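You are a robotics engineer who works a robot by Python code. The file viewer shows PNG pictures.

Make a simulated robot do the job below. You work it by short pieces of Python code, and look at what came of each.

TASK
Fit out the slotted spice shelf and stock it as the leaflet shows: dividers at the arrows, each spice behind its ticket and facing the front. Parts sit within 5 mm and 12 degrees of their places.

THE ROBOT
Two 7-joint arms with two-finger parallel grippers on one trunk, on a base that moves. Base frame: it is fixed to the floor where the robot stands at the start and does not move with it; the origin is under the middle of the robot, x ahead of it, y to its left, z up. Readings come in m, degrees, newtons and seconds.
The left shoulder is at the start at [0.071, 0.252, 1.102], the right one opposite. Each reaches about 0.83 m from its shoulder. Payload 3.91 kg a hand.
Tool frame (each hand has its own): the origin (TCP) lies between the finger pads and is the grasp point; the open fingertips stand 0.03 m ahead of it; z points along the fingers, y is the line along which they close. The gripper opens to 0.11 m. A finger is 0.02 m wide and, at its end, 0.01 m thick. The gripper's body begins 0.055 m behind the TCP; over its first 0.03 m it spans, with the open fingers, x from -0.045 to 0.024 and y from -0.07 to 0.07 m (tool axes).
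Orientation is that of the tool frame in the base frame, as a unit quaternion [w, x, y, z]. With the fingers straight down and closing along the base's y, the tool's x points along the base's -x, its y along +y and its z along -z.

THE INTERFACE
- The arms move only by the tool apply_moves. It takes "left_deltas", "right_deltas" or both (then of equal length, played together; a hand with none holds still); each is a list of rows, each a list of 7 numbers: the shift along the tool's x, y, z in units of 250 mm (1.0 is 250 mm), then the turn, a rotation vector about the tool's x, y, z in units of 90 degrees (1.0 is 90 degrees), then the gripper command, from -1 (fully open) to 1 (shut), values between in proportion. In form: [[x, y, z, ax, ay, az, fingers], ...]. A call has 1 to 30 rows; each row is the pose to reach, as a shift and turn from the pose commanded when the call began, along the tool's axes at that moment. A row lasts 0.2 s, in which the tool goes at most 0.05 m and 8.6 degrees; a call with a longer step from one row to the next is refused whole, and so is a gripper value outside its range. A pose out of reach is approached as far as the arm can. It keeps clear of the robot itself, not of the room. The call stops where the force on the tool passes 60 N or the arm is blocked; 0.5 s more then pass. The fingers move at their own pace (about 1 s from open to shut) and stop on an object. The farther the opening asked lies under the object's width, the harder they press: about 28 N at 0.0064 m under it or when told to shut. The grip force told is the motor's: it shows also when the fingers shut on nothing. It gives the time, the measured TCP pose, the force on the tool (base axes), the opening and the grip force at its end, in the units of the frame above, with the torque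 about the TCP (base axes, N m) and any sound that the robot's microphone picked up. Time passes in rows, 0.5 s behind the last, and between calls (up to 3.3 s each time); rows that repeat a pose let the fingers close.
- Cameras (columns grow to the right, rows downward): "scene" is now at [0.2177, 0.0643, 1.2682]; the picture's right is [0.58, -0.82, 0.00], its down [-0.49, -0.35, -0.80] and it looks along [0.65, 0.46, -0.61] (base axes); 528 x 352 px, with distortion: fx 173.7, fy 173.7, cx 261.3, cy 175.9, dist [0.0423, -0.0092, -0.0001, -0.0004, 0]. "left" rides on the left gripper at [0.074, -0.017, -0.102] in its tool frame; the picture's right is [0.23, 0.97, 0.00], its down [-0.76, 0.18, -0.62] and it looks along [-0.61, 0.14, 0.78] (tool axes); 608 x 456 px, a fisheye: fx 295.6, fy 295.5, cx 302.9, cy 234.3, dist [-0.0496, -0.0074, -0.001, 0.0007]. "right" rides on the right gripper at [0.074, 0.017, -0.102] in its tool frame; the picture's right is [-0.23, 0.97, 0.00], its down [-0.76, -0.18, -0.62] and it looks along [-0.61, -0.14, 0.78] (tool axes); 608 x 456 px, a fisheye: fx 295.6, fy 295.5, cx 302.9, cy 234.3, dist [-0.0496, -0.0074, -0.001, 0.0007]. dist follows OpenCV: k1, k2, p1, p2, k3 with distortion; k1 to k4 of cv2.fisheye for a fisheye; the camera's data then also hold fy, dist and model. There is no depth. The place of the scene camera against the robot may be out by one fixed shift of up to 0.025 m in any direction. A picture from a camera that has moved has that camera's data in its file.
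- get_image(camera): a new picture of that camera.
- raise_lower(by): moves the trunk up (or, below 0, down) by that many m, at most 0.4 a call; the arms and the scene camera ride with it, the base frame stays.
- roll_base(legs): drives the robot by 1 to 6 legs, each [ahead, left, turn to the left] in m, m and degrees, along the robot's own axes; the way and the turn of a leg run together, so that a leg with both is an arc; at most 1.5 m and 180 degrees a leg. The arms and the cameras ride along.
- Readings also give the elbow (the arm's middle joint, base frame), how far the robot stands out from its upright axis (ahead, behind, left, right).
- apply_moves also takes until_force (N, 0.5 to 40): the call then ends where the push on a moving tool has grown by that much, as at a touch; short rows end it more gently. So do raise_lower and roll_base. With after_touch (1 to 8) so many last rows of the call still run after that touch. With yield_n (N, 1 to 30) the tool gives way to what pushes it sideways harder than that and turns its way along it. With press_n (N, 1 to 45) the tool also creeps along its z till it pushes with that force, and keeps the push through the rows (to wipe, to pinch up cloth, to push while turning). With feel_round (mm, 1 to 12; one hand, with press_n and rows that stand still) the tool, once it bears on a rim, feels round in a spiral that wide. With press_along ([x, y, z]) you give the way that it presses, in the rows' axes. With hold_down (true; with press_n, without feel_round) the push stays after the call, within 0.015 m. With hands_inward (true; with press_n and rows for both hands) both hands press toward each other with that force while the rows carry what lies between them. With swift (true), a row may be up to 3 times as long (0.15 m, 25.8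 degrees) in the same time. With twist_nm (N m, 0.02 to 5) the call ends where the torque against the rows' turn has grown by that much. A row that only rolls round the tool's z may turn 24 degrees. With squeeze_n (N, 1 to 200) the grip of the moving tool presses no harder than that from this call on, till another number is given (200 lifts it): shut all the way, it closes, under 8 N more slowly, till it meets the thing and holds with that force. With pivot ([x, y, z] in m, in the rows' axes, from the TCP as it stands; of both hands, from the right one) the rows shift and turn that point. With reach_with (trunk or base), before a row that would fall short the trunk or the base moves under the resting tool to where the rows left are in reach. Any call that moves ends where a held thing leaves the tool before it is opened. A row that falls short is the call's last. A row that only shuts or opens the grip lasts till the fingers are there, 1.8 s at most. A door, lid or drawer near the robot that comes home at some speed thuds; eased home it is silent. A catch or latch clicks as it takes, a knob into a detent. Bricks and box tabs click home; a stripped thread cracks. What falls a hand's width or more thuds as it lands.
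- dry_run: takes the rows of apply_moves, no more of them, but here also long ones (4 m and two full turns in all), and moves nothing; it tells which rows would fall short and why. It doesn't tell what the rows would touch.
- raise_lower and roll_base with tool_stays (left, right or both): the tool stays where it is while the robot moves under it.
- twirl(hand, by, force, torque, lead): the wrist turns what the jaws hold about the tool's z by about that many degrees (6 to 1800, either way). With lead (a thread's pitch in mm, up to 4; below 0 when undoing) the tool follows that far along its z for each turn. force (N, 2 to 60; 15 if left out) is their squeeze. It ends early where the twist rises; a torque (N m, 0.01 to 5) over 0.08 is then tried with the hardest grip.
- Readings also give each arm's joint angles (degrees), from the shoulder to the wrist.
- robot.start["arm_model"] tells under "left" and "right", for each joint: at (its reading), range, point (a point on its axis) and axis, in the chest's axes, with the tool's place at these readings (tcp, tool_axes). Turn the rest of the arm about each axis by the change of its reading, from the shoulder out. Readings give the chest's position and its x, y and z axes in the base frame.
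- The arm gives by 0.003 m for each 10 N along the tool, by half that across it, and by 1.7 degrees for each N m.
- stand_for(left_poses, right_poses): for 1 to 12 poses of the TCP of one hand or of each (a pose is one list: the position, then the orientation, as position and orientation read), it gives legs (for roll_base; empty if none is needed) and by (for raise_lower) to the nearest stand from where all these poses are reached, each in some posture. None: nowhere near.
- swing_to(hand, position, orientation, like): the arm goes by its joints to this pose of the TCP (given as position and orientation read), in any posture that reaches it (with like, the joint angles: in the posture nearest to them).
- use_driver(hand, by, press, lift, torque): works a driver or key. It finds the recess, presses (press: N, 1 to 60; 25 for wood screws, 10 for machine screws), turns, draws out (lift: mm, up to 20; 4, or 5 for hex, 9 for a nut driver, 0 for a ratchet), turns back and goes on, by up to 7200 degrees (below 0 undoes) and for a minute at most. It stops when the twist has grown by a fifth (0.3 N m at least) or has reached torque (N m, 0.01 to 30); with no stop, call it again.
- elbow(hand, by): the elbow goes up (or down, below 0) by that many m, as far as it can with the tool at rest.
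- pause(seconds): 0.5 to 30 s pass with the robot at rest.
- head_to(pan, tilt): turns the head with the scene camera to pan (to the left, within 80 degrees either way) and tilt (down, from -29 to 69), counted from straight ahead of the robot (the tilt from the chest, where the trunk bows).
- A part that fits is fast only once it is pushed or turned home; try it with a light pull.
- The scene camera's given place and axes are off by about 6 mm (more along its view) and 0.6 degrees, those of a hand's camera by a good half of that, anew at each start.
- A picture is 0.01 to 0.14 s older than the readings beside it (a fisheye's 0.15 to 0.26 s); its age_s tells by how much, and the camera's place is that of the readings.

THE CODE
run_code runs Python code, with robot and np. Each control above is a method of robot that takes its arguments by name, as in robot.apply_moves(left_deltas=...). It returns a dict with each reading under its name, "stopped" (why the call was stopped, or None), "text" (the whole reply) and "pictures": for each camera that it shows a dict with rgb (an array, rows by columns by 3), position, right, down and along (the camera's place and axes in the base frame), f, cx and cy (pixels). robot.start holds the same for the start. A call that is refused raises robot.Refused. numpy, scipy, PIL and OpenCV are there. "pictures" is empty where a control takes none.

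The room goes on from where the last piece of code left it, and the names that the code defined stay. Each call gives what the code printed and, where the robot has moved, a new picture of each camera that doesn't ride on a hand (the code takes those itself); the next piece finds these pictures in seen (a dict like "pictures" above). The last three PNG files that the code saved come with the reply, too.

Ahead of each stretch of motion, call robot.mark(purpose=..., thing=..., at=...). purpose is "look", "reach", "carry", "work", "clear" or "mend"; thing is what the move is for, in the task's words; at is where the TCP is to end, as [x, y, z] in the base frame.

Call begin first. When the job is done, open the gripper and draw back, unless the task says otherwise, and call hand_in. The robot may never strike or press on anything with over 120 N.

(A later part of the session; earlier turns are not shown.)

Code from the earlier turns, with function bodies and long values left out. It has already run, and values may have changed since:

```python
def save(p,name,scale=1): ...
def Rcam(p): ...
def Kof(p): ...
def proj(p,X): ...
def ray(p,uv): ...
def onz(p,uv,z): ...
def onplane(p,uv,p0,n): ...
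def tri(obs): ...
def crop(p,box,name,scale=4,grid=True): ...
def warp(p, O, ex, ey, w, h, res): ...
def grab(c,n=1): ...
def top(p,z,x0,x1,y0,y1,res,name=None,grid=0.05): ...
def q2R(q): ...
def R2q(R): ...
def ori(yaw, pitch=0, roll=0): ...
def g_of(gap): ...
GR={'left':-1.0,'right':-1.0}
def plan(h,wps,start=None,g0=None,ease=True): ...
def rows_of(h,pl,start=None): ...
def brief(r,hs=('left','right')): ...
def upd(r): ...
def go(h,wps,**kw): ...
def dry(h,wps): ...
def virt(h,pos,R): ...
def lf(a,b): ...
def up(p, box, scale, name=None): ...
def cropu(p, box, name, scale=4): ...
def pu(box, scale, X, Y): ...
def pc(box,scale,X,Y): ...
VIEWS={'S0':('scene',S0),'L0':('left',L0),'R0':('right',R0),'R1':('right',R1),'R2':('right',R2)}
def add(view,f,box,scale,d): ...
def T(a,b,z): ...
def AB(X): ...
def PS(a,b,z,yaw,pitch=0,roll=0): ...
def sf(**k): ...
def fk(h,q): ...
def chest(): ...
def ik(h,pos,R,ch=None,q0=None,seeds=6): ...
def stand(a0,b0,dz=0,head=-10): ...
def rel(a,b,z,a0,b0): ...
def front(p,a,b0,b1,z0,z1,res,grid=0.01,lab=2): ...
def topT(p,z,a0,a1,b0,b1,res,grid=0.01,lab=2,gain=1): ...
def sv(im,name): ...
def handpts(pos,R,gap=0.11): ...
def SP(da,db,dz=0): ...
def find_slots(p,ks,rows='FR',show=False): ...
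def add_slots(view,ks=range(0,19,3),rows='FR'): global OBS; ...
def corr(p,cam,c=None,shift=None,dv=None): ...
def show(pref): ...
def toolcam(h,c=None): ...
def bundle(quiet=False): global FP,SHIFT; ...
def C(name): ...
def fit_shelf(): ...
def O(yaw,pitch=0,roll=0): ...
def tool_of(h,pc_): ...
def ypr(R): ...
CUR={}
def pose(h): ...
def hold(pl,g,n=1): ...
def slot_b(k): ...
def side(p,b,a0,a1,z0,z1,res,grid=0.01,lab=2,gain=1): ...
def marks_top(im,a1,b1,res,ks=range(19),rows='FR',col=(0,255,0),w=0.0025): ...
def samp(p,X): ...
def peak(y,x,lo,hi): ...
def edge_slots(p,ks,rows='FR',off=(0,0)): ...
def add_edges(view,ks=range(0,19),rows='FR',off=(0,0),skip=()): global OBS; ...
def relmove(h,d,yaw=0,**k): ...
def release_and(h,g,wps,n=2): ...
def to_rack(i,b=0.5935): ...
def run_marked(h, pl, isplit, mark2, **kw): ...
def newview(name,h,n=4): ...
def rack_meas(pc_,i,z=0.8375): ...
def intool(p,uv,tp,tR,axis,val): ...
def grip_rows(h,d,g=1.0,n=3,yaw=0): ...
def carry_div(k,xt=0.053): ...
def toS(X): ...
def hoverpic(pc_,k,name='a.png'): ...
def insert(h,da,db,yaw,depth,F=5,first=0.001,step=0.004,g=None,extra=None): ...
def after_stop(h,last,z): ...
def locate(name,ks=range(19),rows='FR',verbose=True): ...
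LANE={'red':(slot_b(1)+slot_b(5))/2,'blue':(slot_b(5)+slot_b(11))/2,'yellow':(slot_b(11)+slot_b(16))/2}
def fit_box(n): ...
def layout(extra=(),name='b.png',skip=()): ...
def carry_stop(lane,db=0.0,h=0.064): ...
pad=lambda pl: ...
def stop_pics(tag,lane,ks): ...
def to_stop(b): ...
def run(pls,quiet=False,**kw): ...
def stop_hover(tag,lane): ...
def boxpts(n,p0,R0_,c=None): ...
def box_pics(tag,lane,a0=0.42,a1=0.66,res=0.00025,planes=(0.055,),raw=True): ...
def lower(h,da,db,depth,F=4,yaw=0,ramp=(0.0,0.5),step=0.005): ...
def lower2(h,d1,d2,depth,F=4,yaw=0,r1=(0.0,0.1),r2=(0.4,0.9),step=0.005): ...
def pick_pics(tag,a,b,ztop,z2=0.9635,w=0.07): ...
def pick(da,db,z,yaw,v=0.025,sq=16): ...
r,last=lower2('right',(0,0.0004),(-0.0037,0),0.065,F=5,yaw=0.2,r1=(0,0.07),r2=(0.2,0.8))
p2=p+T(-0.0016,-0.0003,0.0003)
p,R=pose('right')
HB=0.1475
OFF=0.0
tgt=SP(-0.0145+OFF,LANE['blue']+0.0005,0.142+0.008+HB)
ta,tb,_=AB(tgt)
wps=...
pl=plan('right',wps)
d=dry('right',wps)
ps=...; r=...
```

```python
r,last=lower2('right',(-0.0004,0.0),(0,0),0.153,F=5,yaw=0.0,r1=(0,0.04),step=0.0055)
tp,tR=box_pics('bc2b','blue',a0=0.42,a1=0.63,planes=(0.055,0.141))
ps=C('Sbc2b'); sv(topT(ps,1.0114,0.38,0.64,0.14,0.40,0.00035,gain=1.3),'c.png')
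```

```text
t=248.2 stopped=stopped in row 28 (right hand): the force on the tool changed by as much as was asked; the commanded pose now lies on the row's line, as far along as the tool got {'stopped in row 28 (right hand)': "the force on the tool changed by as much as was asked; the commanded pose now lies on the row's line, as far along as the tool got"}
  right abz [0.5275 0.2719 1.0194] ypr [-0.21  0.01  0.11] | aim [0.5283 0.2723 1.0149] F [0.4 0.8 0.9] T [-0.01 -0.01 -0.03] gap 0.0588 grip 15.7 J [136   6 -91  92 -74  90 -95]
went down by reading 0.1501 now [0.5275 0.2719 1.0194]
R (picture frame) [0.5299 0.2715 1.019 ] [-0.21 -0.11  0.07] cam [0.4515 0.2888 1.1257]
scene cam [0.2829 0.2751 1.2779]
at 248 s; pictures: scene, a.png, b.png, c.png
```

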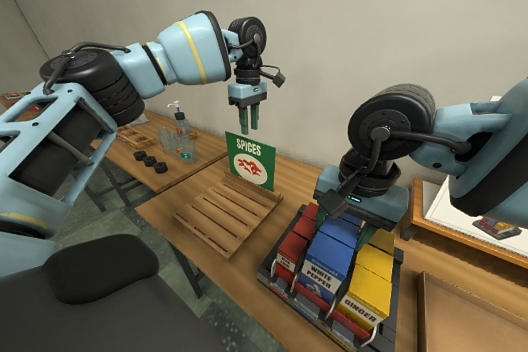

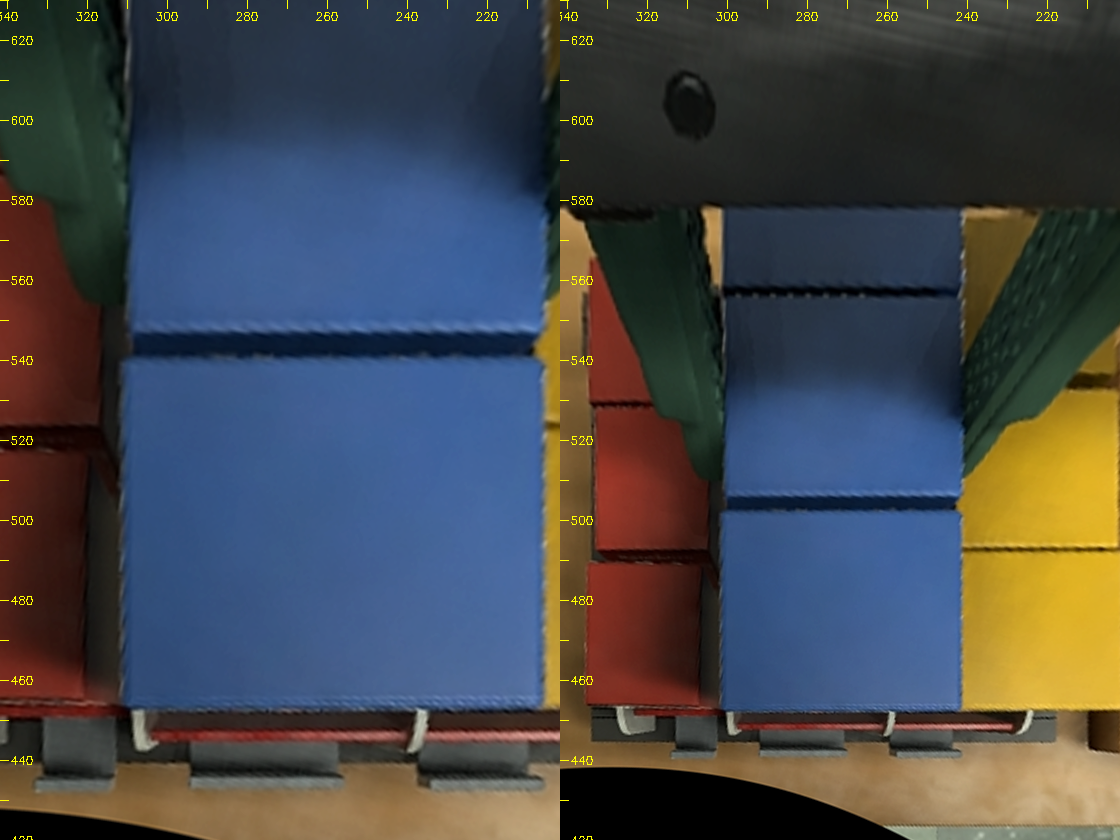

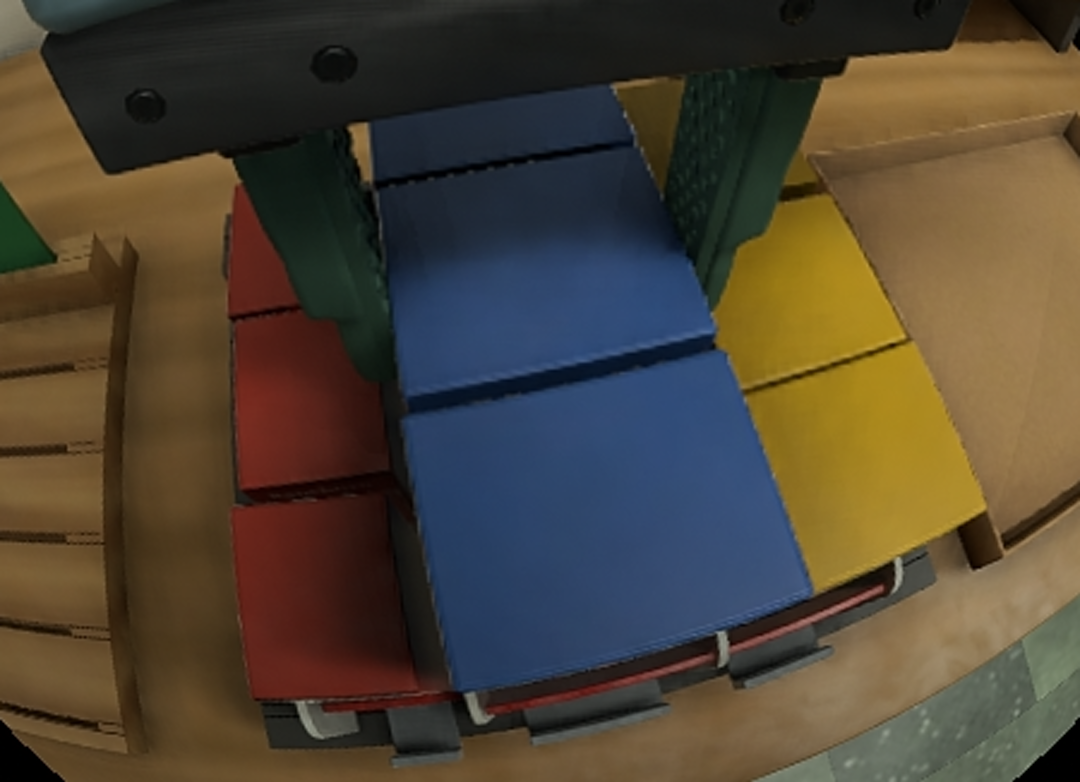

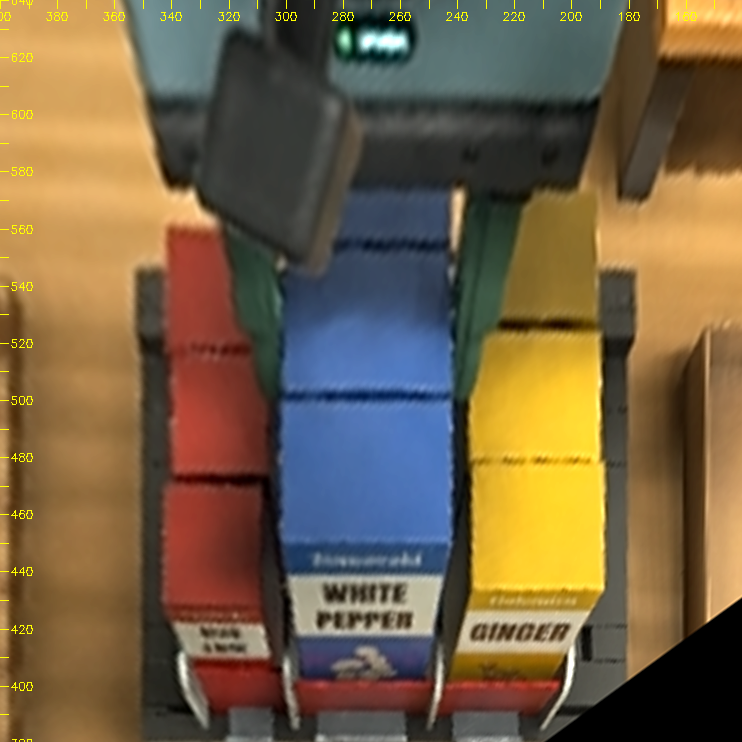

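```python
pl_=newview('Lsg','left',8); tpl,tRl=tool_of('left',pl_); print('L tool',AB(tpl),ypr(tRl),'cam',AB(pl_['position']), 'cmd',AB(CUR['left'][0]),ypr(CUR['left'][1]))
up(VIEWS['Lsg'][1],(0,0,608,456),1.8,'b.png')
sv(np.hstack([topT(pl_,z,0.63,0.73,0.47,0.73,0.00025,gain=1.2) for z in (1.041,)]),'a.png')
sv(np.hstack([topT(pl_,z,0.63,0.73,0.47,0.73,0.00025,gain=1.2) for z in (0.872,)]),'c.png')
```

```text
L tool [0.6832 0.6002 1.094 ] [90.24  0.05  0.19] cam [0.7004 0.5261 1.1945] cmd [0.679 0.602 1.095] [90.  0.  0.]
at 248 s; pictures: b.png, a.png, c.png
```

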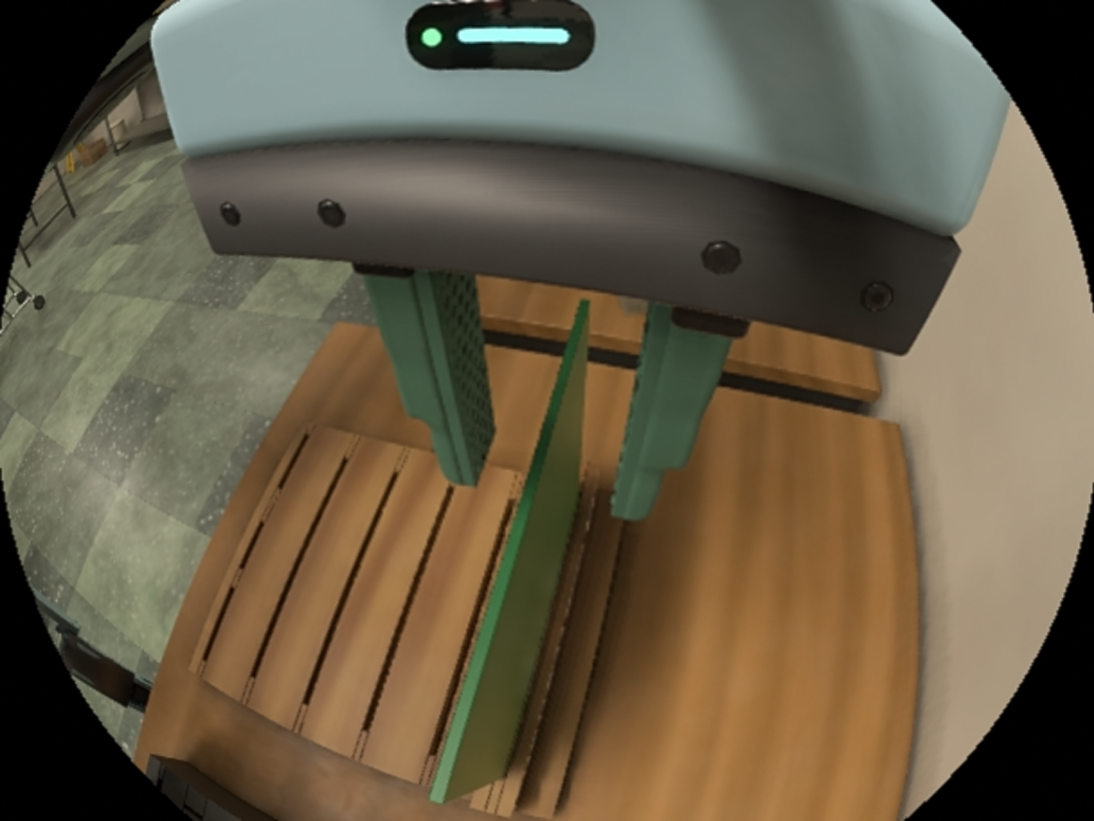

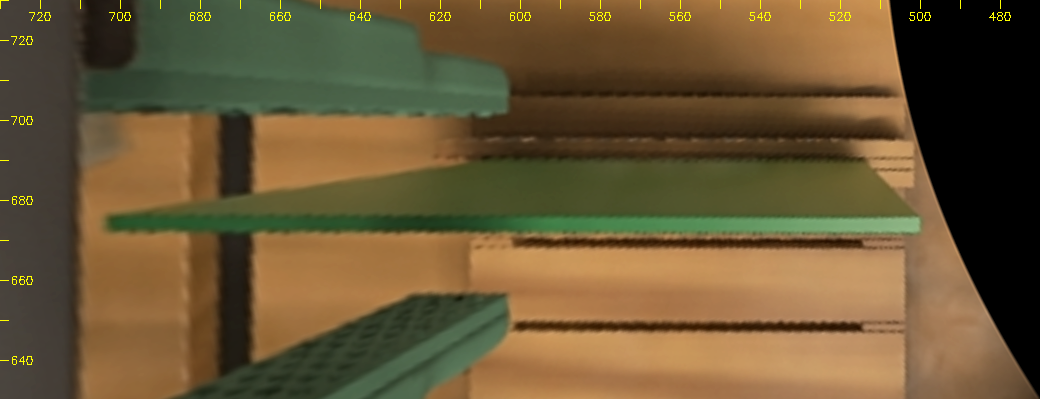

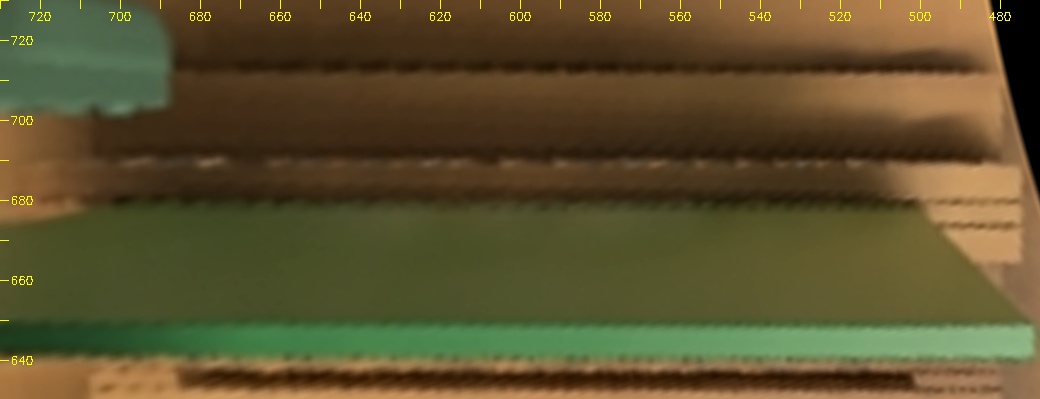

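```python
after_stop('right',last,1.0194)
p,R=pose('right')
tgtR=T(0.655,0.02,1.07)
plR=release_and('right',g_of(0.075),[dict(p=p+[0,0,0.055],v=0.03,blend=0.015),dict(p=tgtR,R=O(0))],n=2)
pL,RL=pose('left'); pg=pL+T(-0.0083,0.0008,0); pg[2]=1.035
plL=plan('left',[dict(p=pL+T(-0.0083,0.0008,-0.02),R=O(89.85),v=0.012,blend=0.008),dict(p=pg,g=g_of(0.024),v=0.014)])
plL+=[(pg,O(89.85),g_of(0.024))]+[(pg,O(89.85),1.0)]*3
print(len(plR),len(plL)); print(np.array([AB(x[0]) for x in plR]).round(3)); print(np.array([list(AB(x[0]))+[x[2]] for x in plL]).round(4))
n=max(len(plR),len(plL)+2)
d=robot.dry_run(right_deltas=rows_of('right',plR+[plR[-1]]*(n-len(plR))),left_deltas=rows_of('left',[(pL,RL,GR['left'])]*2+plL+[plL[-1]]*(n-2-len(plL)))); print(d['text'])
if 'every row is in reach' in d['text']:
    robot.mark(purpose='clear',thing='blue WHITE PEPPER box',at=[float(x) for x in tgtR])
    run({'right':plR[:2]},quiet=True)
    robot.mark(purpose='reach',thing='SPICES sign',at=[float(x) for x in pg])
    r=run({'right':plR[2:],'left':plL})
    pl_=newview('Lsg2','left',8); tpl,tRl=tool_of('left',pl_); print('L tool',AB(tpl),ypr(tRl),'cam',AB(pl_['position']))
    sv(np.vstack([topT(pl_,z,0.64,0.71,0.47,0.73,0.00025,gain=1.2) for z in (1.043,0.872)]),'a.png')
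    pr=newview('Rpark','right',8); print('R cam',AB(pr['position']))
    up(VIEWS['Rpark'][1],(0,100,450,456),2.4,'b.png')
    sv(topT(pr,0.882,0.60,0.70,0.12,0.40,0.00025,gain=1.6),'c.png')
```

```text
11 10
[[0.528 0.272 1.019]
 [0.528 0.272 1.019]
 [0.528 0.272 1.036]
 [0.529 0.272 1.066]
 [0.546 0.237 1.074]
 [0.566 0.197 1.073]
 [0.586 0.157 1.072]
 [0.606 0.118 1.072]
 [0.626 0.078 1.071]
 [0.646 0.038 1.07 ]
 [0.655 0.02  1.07 ]]
[[0.6767 0.6022 1.0893 0.3455]
 [0.6725 0.6026 1.0789 0.3478]
 [0.6707 0.6028 1.0668 0.3901]
 [0.6707 0.6028 1.0538 0.4609]
 [0.6707 0.6028 1.0408 0.5318]
 [0.6707 0.6028 1.035  0.5636]
 [0.6707 0.6028 1.035  0.5636]
 [0.6707 0.6028 1.035  1.    ]
 [0.6707 0.6028 1.035  1.    ]
 [0.6707 0.6028 1.035  1.    ]]
every row is in reach
t=251.7 stopped=None {}
  right abz [0.6567 0.019  1.0718] ypr [-0.1   0.01  0.11] | aim [0.655 0.02  1.07 ] F [ 0.2 -0.3  0.3] T [ 0.01 -0.01  0.  ] gap 0.0751 grip 0.1 J [ 136   33  -90   80  -78  102 -132]
  left abz [0.6726 0.5995 1.0347] ypr [90.1  -0.13 -0.56] | aim [0.6707 0.6028 1.035 ] F [ 0.4 -1.1  0.9] T [-0.05 -0.27 -0.08] gap 0.0036 grip 28.2 J [ 139   48 -101   75  -79   96  -64]
L tool [0.6749 0.601  1.0372] [90.   -0.08 -0.51] cam [0.6906 0.5266 1.1377]
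R cam [0.5784 0.0358 1.1785]
at 252 s; pictures: scene, a.png, b.png, c.png
```

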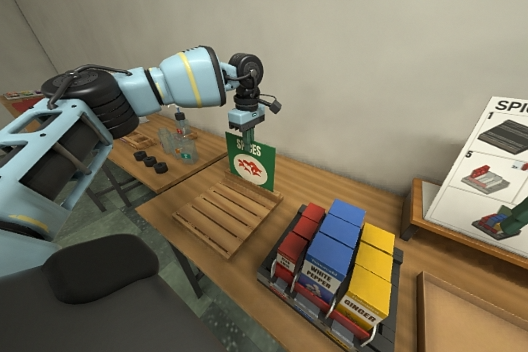

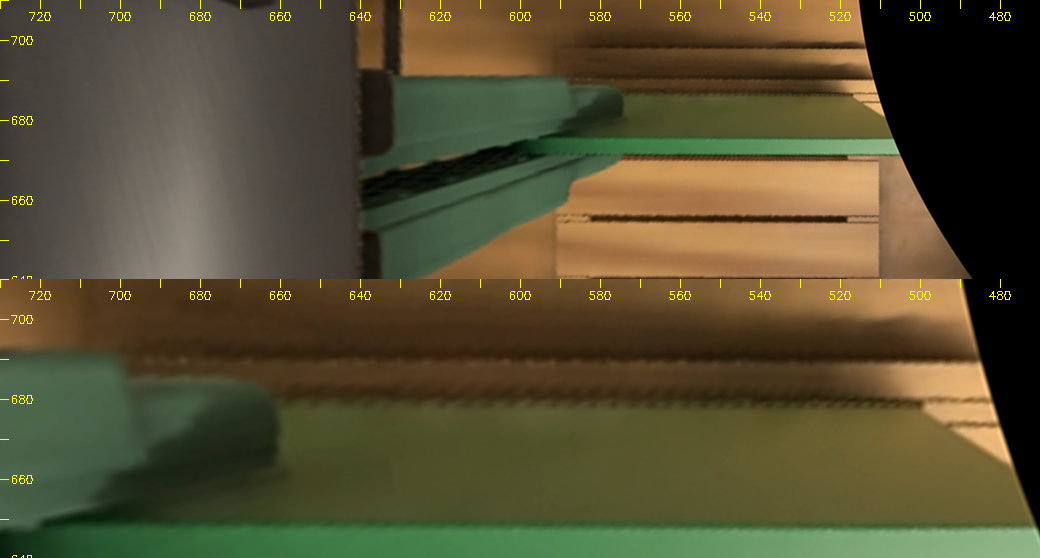

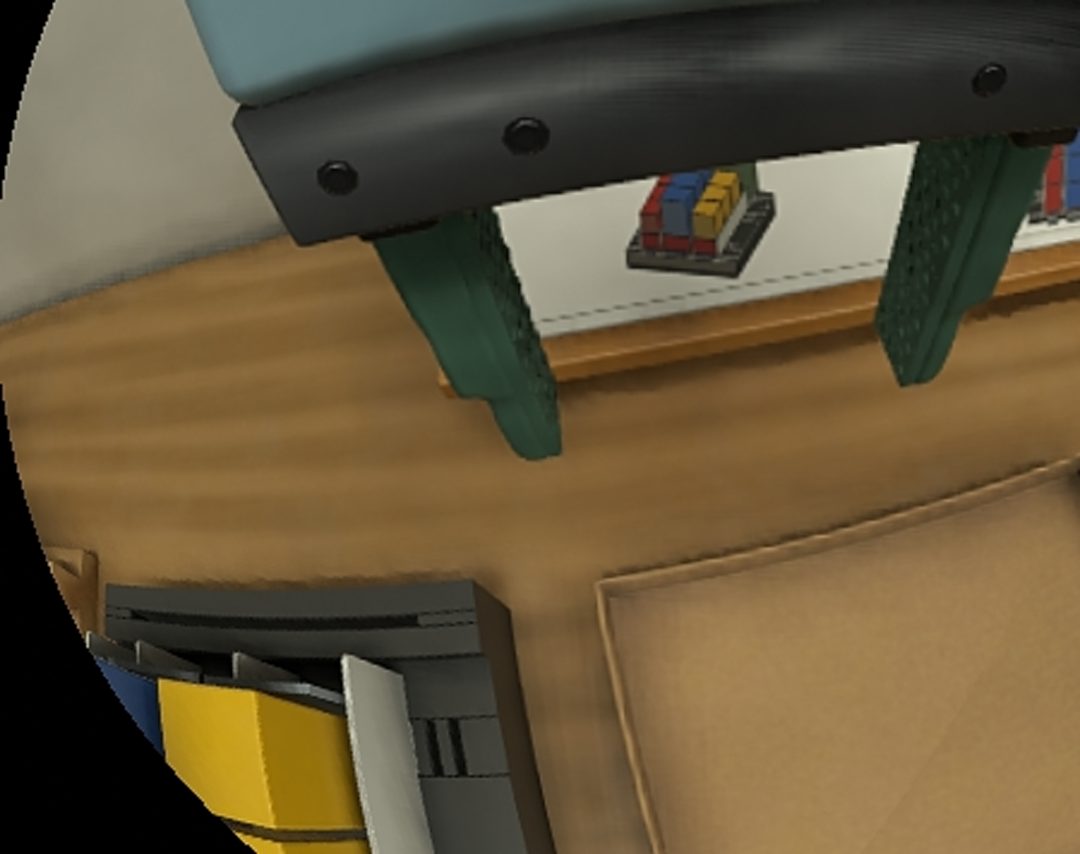

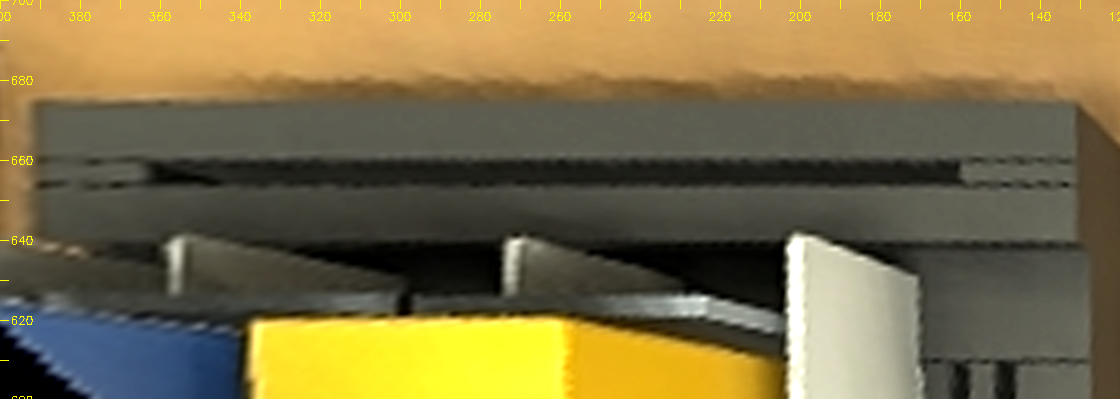

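```python
p,R=pose('left')
tgt=T(0.6555,0.2615,1.088)
wps=[dict(p=p+[0,0,0.03],v=0.018,blend=0.0001),dict(p=p+[0,0,0.068],v=0.03,blend=0.02),dict(p=T(0.662,0.30,1.103),R=O(89.85),v=0.04,blend=0.03),dict(p=tgt,v=0.025)]
pl=plan('left',wps); print(np.array([AB(x[0]) for x in pl]).round(3))
d=dry('left',wps)
if 'every row is in reach' in d['text']:
    robot.mark(purpose='carry',thing='SPICES sign',at=[float(x) for x in T(0.6555,0.2615,1.04)])
    r=go('left',wps)
    def sign_pics(tag):
        pl_=newview('L'+tag,'left',8); tpl,tRl=tool_of('left',pl_); print('L tool',AB(tpl),ypr(tRl),'cam',AB(pl_['position']))
        pr=newview('R'+tag,'right',8); print('R cam',AB(pr['position']))
        sv(np.vstack([topT(pl_,0.882,0.63,0.69,0.12,0.40,0.00025,gain=1.6),topT(pr,0.882,0.63,0.70,0.12,0.40,0.00025,gain=1.6)]),'a.png')
        up(VIEWS['L'+tag][1],(150,150,450,456),3,'b.png')
        up(VIEWS['R'+tag][1],(0,250,260,420),4.5,'c.png')
        return pl_,pr,tpl,tRl
    pL1,pR1,tpl,tRl=sign_pics('sg3')
```

```text
[[0.671 0.603 1.045]
 [0.671 0.603 1.063]
 [0.671 0.602 1.091]
 [0.67  0.57  1.103]
 [0.669 0.53  1.103]
 [0.667 0.49  1.103]
 [0.666 0.451 1.103]
 [0.665 0.411 1.103]
 [0.664 0.371 1.103]
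 [0.663 0.331 1.103]
 [0.661 0.297 1.1  ]
 [0.657 0.272 1.092]
 [0.656 0.262 1.088]]
13 rows: every row is in reach
t=254.6 stopped=None {}
  left abz [0.6587 0.2574 1.0889] ypr [90.02 -0.34 -0.13] | aim [0.6555 0.2615 1.088 ] F [ 0.  -0.6  1.5] T [-0.05  0.    0.01] gap 0.0036 grip 28.3 J [142   7 -96  62 -69  97 -34]
L tool [0.6593 0.2586 1.0885] [90.02 -0.1  -0.05] cam [0.6758 0.1842 1.1889]
R cam [0.5783 0.0359 1.1784]
at 255 s; pictures: scene, a.png, b.png, c.png
```

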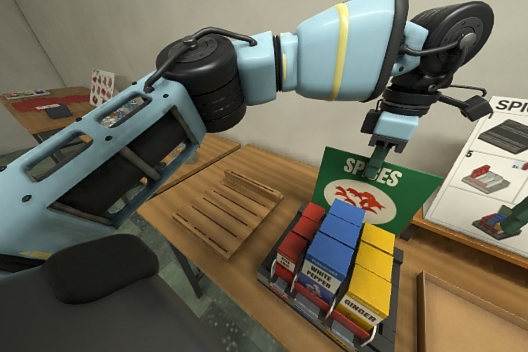

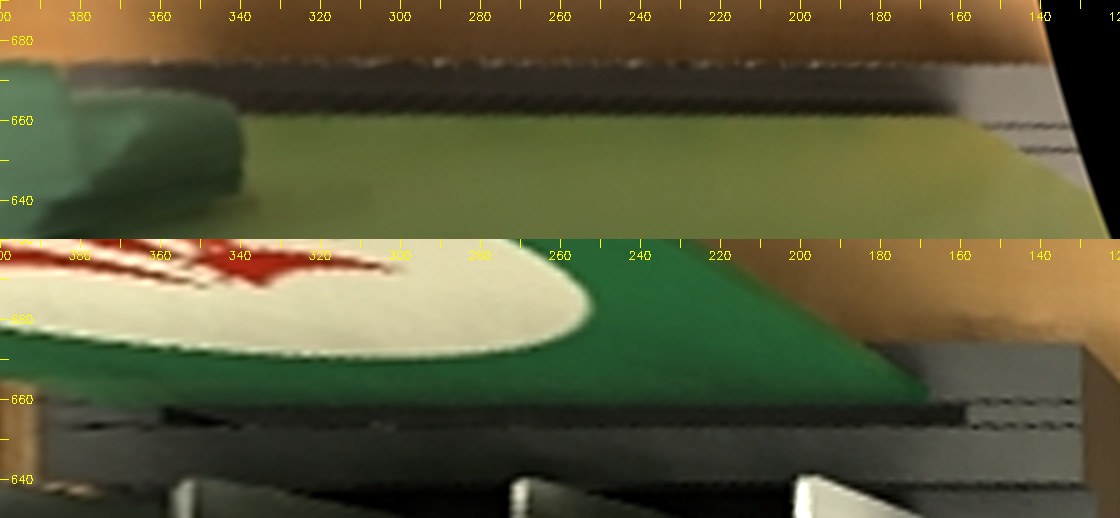

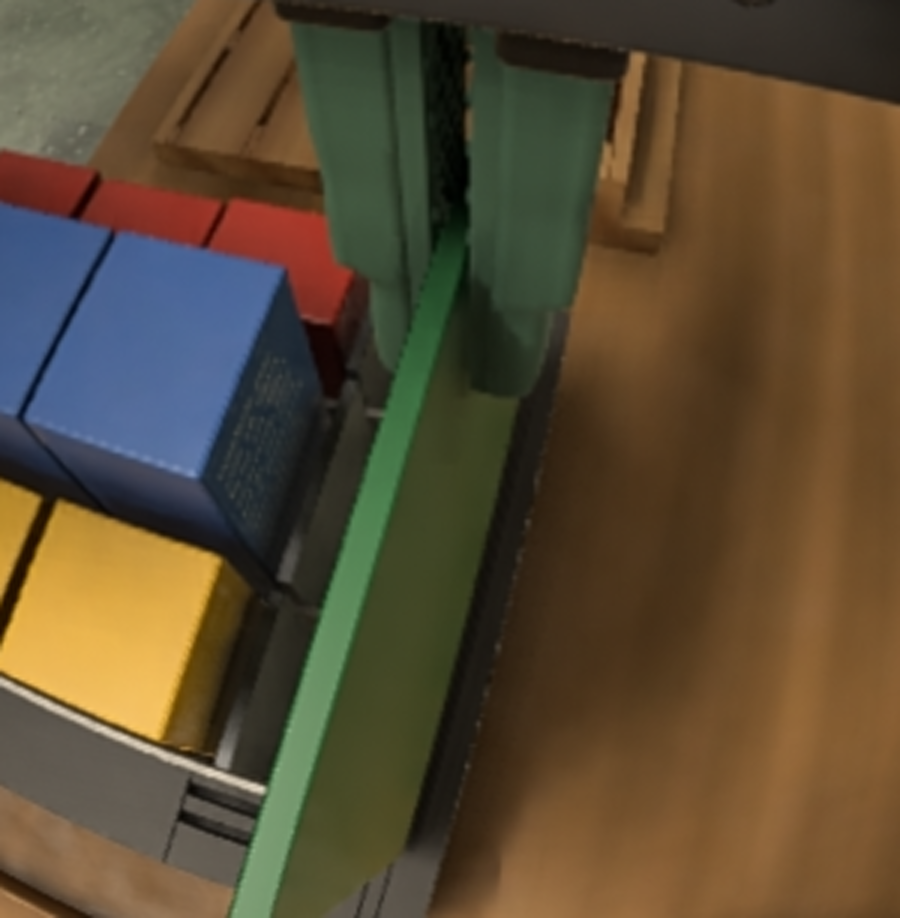

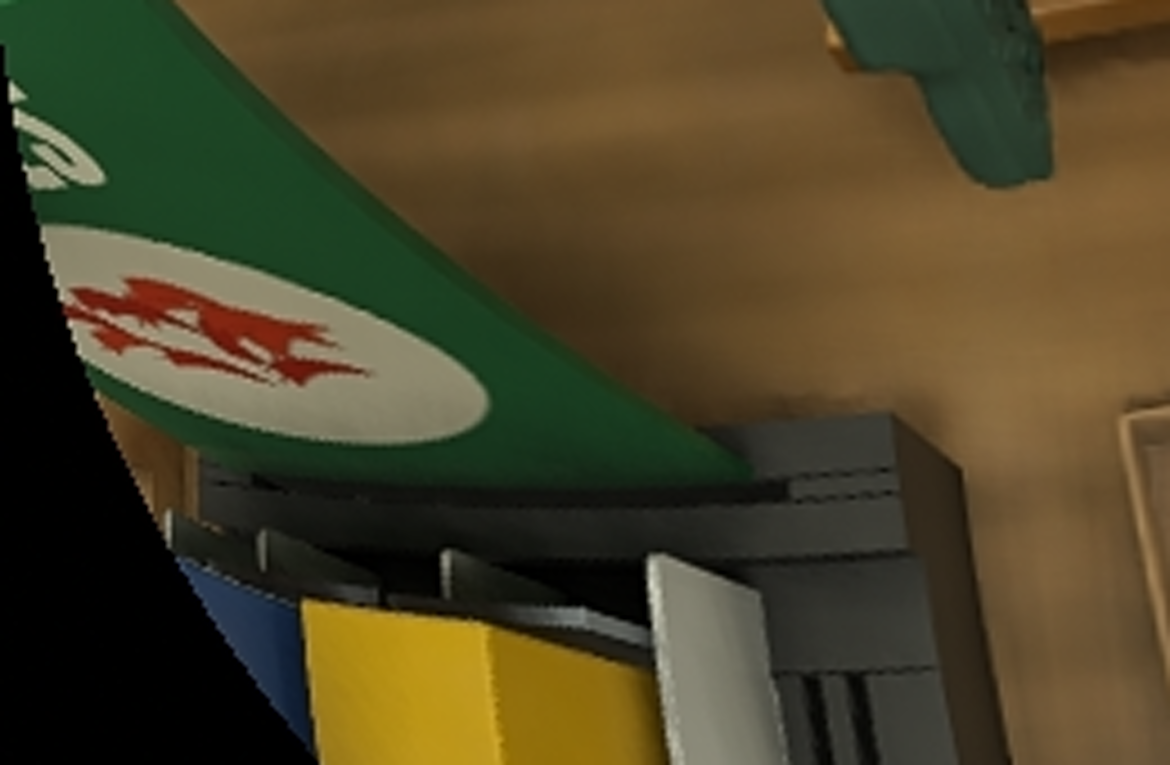

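```python
pL1=newview('Lsg3','left',20); pR1=newview('Rsg3','right',20); pS1=newview('Ssg3','scene',20)
print(AB(pL1['position']),AB(pR1['position']),AB(pS1['position']))
sv(np.vstack([topT(pL1,0.882,0.64,0.68,0.12,0.22,0.0001,grid=0.005,gain=2.0),topT(pR1,0.882,0.64,0.68,0.12,0.22,0.0001,grid=0.005,gain=2.4)]),'a.png')
sv(front(pS1,0.657,0.12,0.40,0.84,1.12,0.0003),'b.png')
im=front(pR1,0.656,0.12,0.40,0.86,1.0,0.00025); sv(np.clip(im*1.8,0,255).astype(np.uint8),'c.png')
```

```text
[0.6758 0.1842 1.1889] [0.5783 0.0359 1.1784] [0.2826 0.2751 1.2785]
at 255 s; pictures: a.png, b.png, c.png
```

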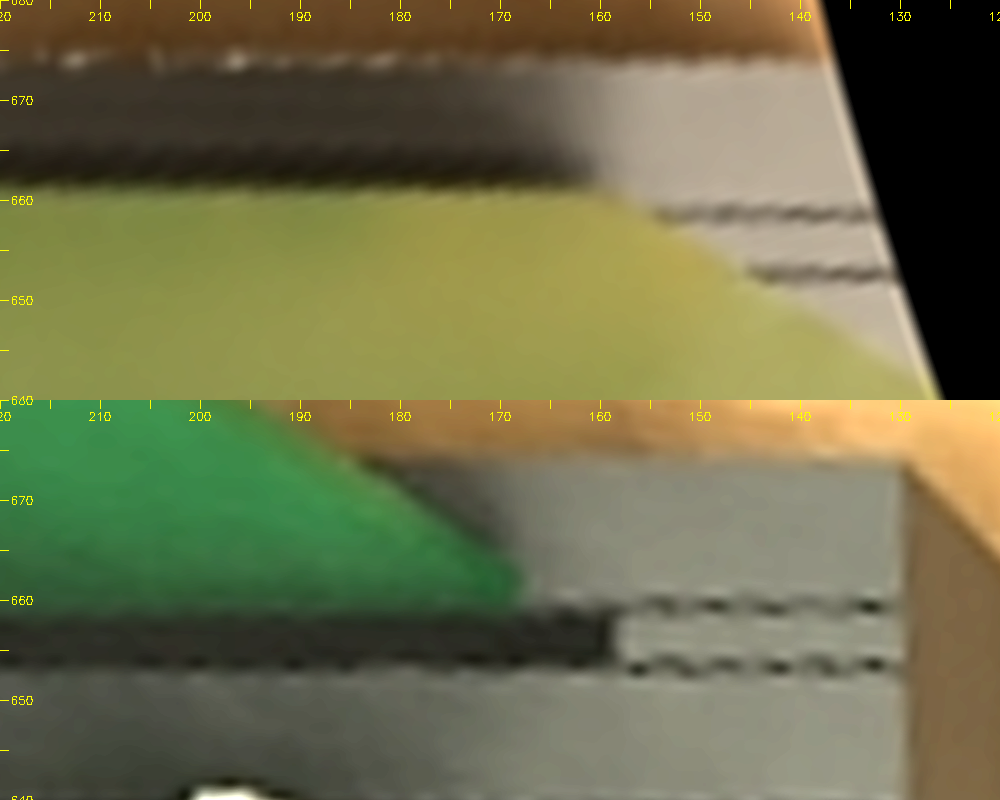

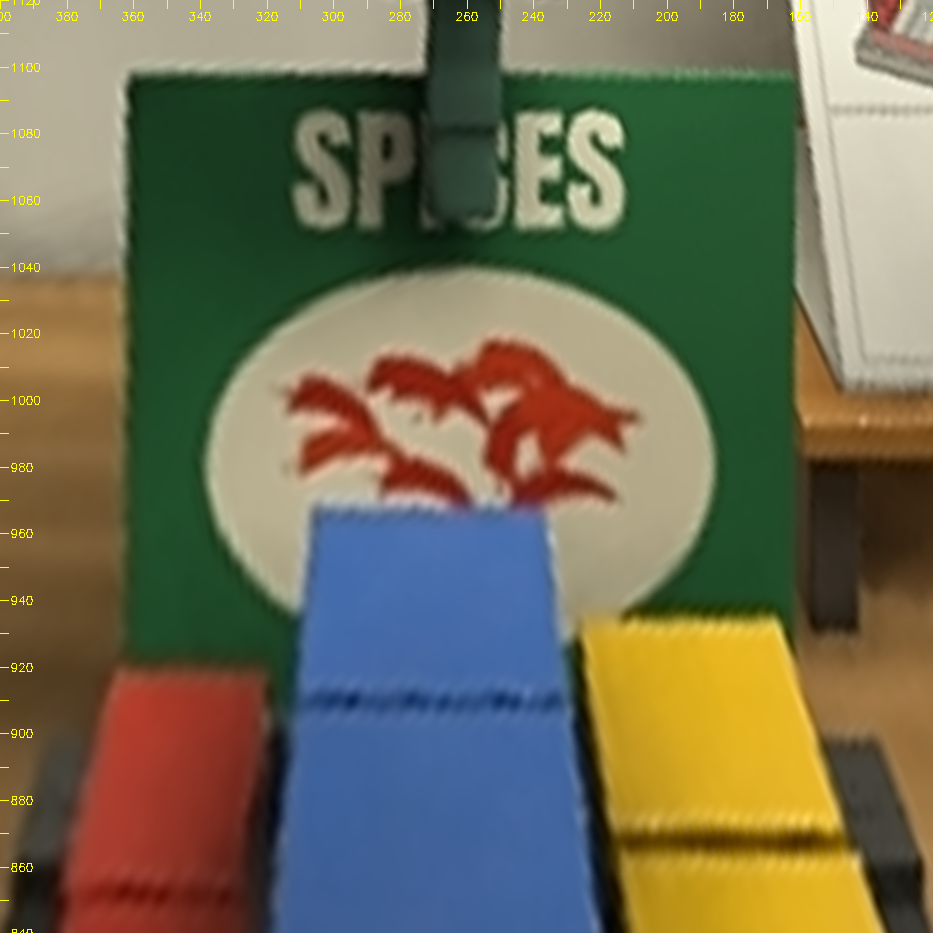

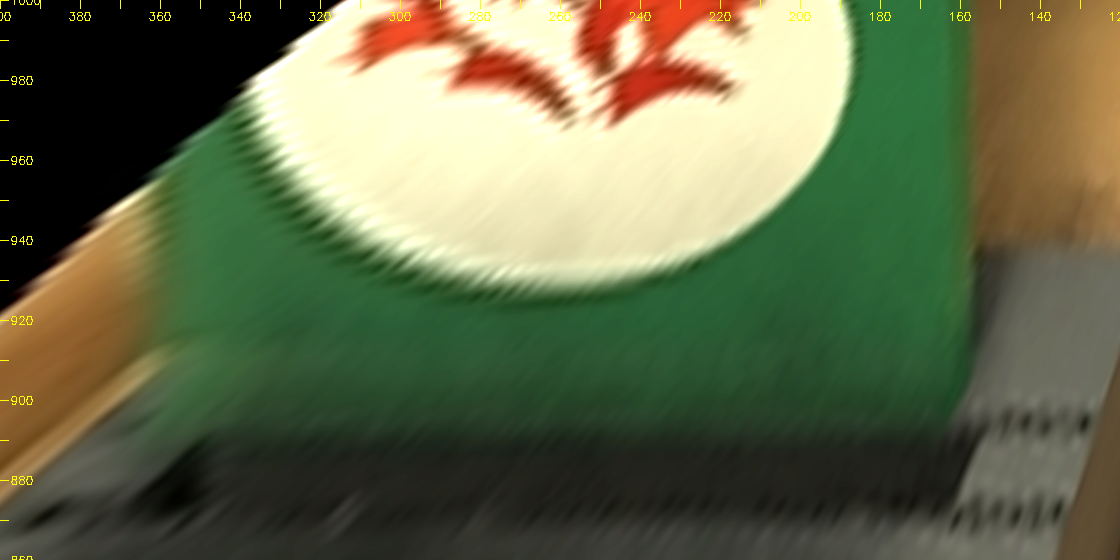

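```python
ims=[]
for z in (0.8704,0.9254,0.9824):
    ims.append(np.hstack([topT(pc,z,0.56,0.68,0.12,0.26,0.00025,gain=1.6) for pc in (pL1,pR1)]))
sv(np.vstack(ims[:2]),'a.png'); sv(ims[2],'b.png')
print(AB(SP(0,slot_b(1))),AB(SP(0,slot_b(0))))
```

```text
[0.5433 0.3558 0.8704] [0.5433 0.3678 0.8704]
at 255 s; pictures: a.png, b.png
```

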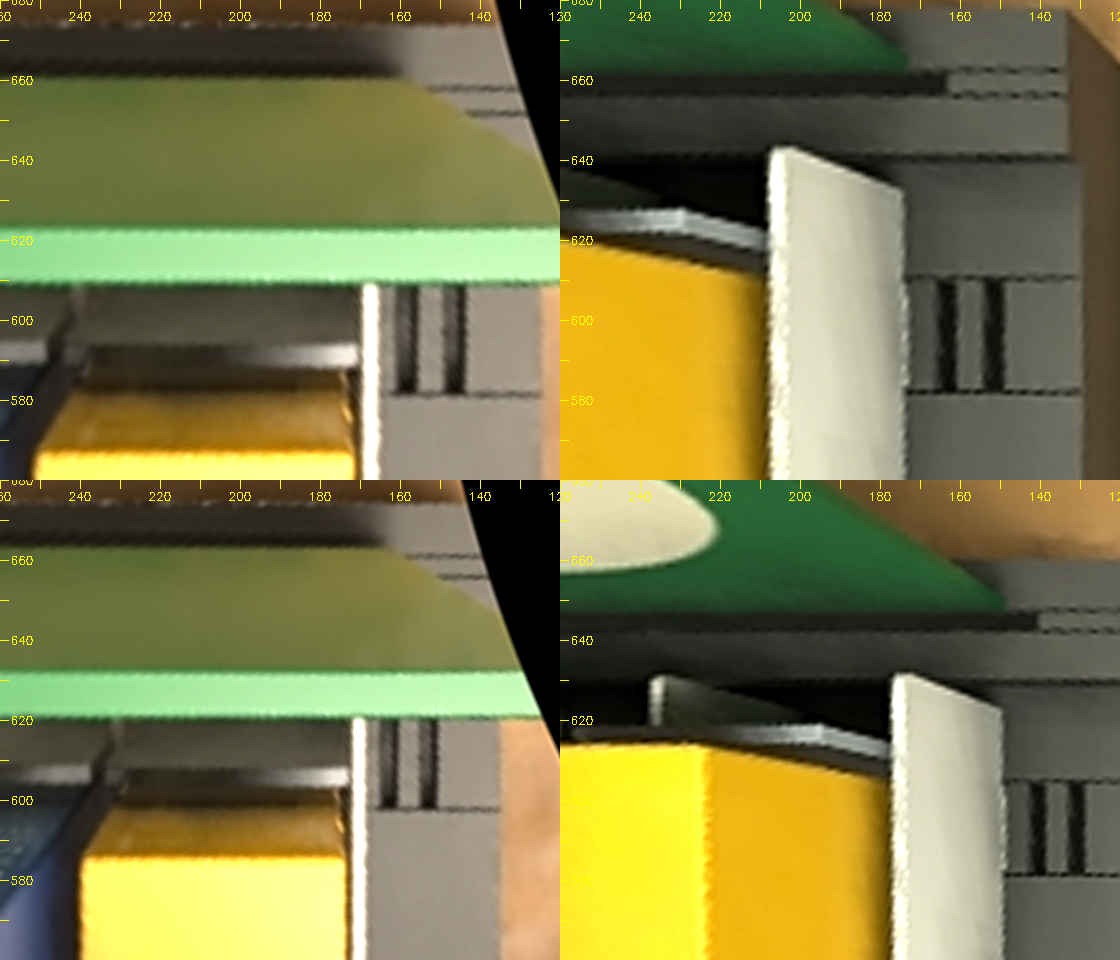

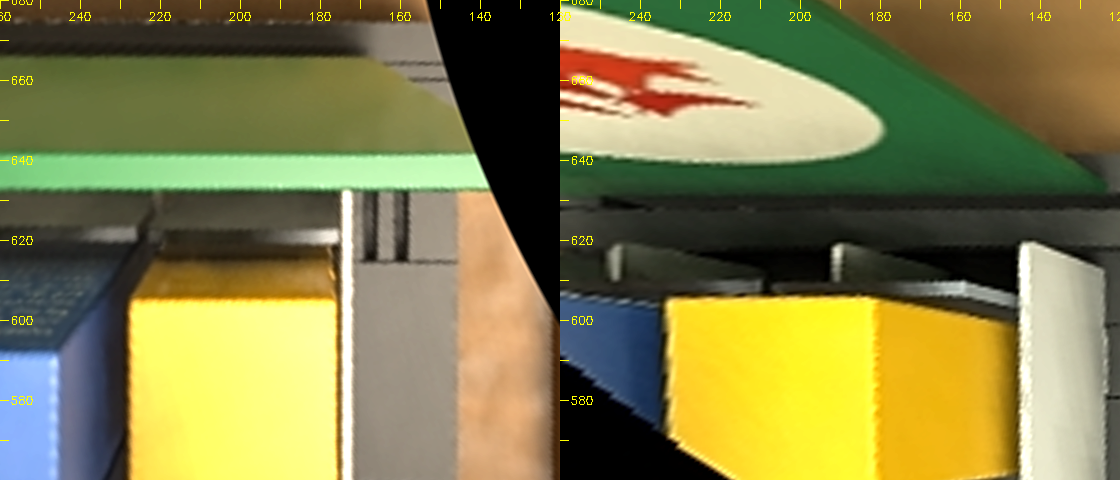

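```python
p,R=pose('left')
d=T(-0.0033,-0.0042,-0.003)
r=run({'left':[(p+d*0.5,R,1.0),(p+d,R,1.0)]},until_force=4)
def sign_pics(tag):
    pL=newview('L'+tag,'left',16); pR=newview('R'+tag,'right',16); tpl,tRl=tool_of('left',pL)
    print('L tool',AB(tpl),ypr(tRl),'cam',AB(pL['position']),'R cam',AB(pR['position']))
    sv(np.vstack([topT(pL,0.882,0.64,0.68,0.12,0.22,0.0001,grid=0.005,gain=2.0),topT(pR,0.882,0.64,0.68,0.12,0.22,0.0001,grid=0.005,gain=2.4)]),'a.png')
    sv(np.vstack([topT(pL,0.882,0.63,0.69,0.12,0.40,0.00025,gain=2.0),topT(pR,0.882,0.63,0.70,0.12,0.40,0.00025,gain=2.2)]),'b.png')
    sv(np.hstack([topT(pc,0.8704,0.56,0.68,0.12,0.26,0.00025,gain=1.6) for pc in (pL,pR)]),'c.png')
    return pL,pR
pL2,pR2=sign_pics('sg4')
```

```text
t=255.7 stopped=stopped in row 2 (left hand): the force on the tool changed by as much as was asked; the commanded pose now lies on the row's line, as far along as the tool got {'stopped in row 2 (left hand)': "the force on the tool changed by as much as was asked; the commanded pose now lies on the row's line, as far along as the tool got"}
  left abz [0.6585 0.2573 1.0889] ypr [90.02 -0.26 -0.22] | aim [0.6522 0.2573 1.085 ] F [ 0.2 -0.3  2.8] T [-0.   -0.04 -0.02] gap 0.0036 grip 27.7 J [142   7 -96  62 -69  97 -34]
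L tool [0.659  0.2585 1.0886] [90.01 -0.1  -0.12] cam [0.6754 0.184  1.189 ] R cam [0.578  0.0359 1.1787]
at 256 s; pictures: scene, a.png, b.png, c.png
```

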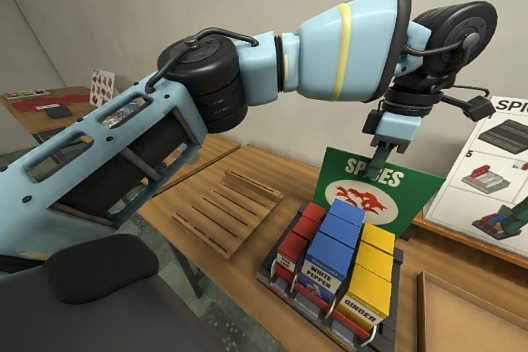

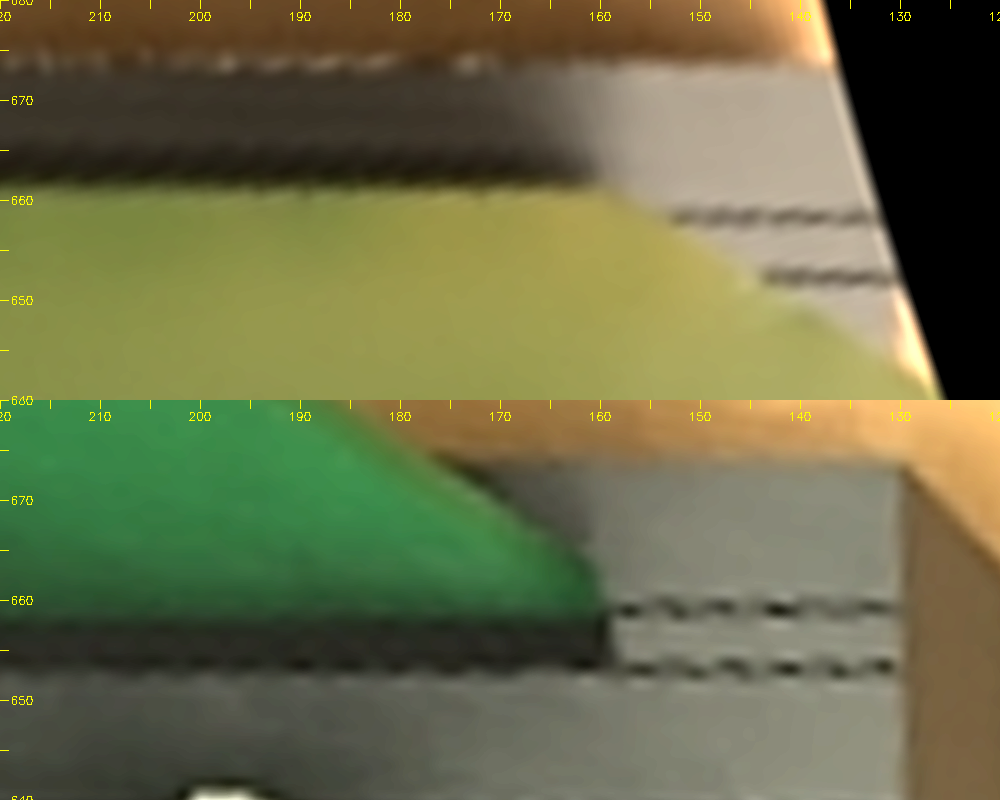

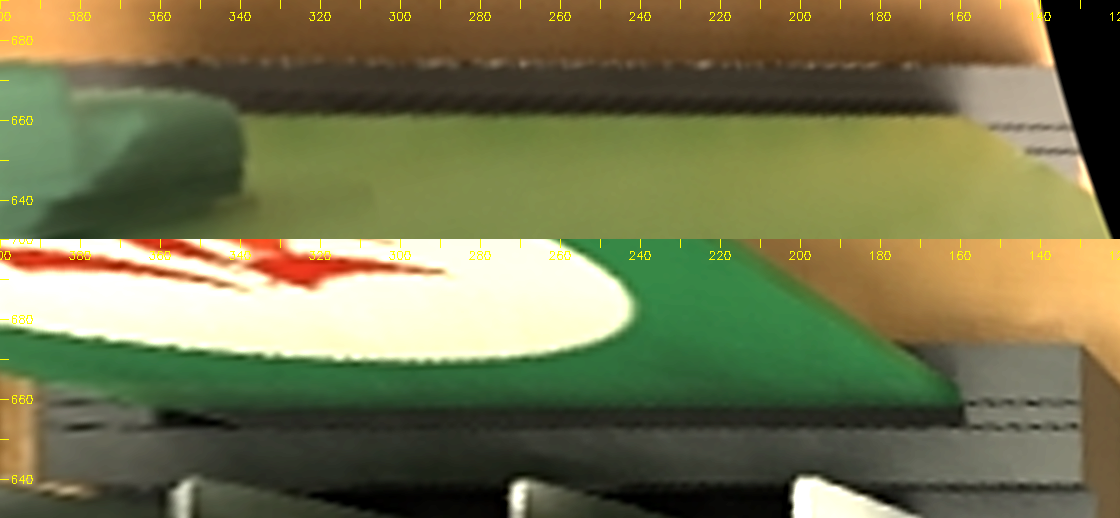

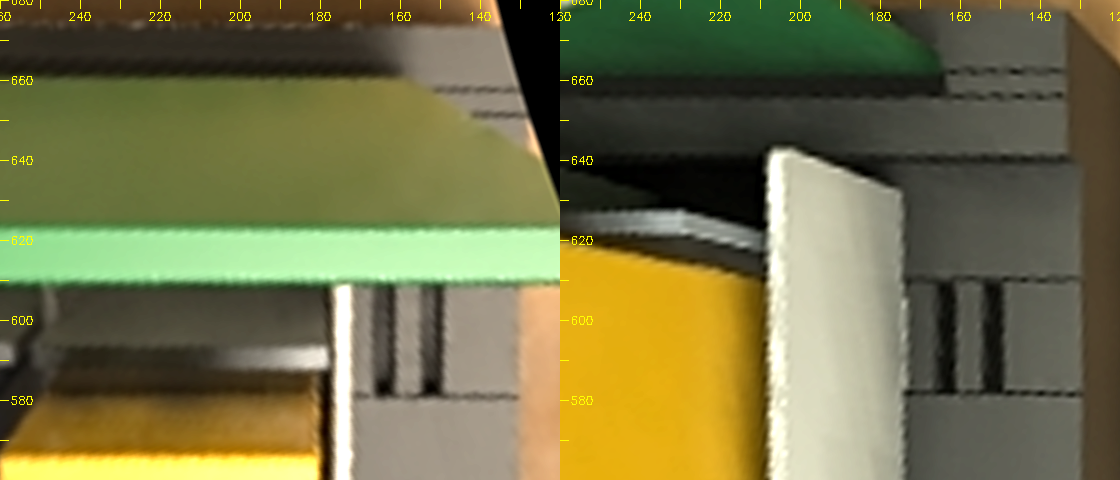

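```python
CUR['left']=(T(0.6522,0.2573,1.0875),O(89.85))
p,R=pose('left')
robot.mark(purpose='carry',thing='SPICES sign',at=[float(x) for x in T(0.649,0.2573,1.06)])
r=run({'left':[(p+T(-0.001,0,0.0018),R,1.0),(p+T(-0.0038,0,0.0018),R,1.0)]})
pL3,pR3=sign_pics('sg5')
```

```text
t=256.3 stopped=None {}
  left abz [0.6544 0.2578 1.0888] ypr [90.02 -0.18 -0.15] | aim [0.6484 0.2573 1.0893] F [ 0.2 -0.4 -1.4] T [-0.03 -0.02 -0.01] gap 0.0036 grip 28.4 J [142   8 -96  64 -69  97 -34]
L tool [0.6567 0.2599 1.089 ] [90.06 -0.02 -0.05] cam [0.6733 0.1856 1.1895] R cam [0.5784 0.0359 1.1786]
at 256 s; pictures: scene, a.png, b.png, c.png
```

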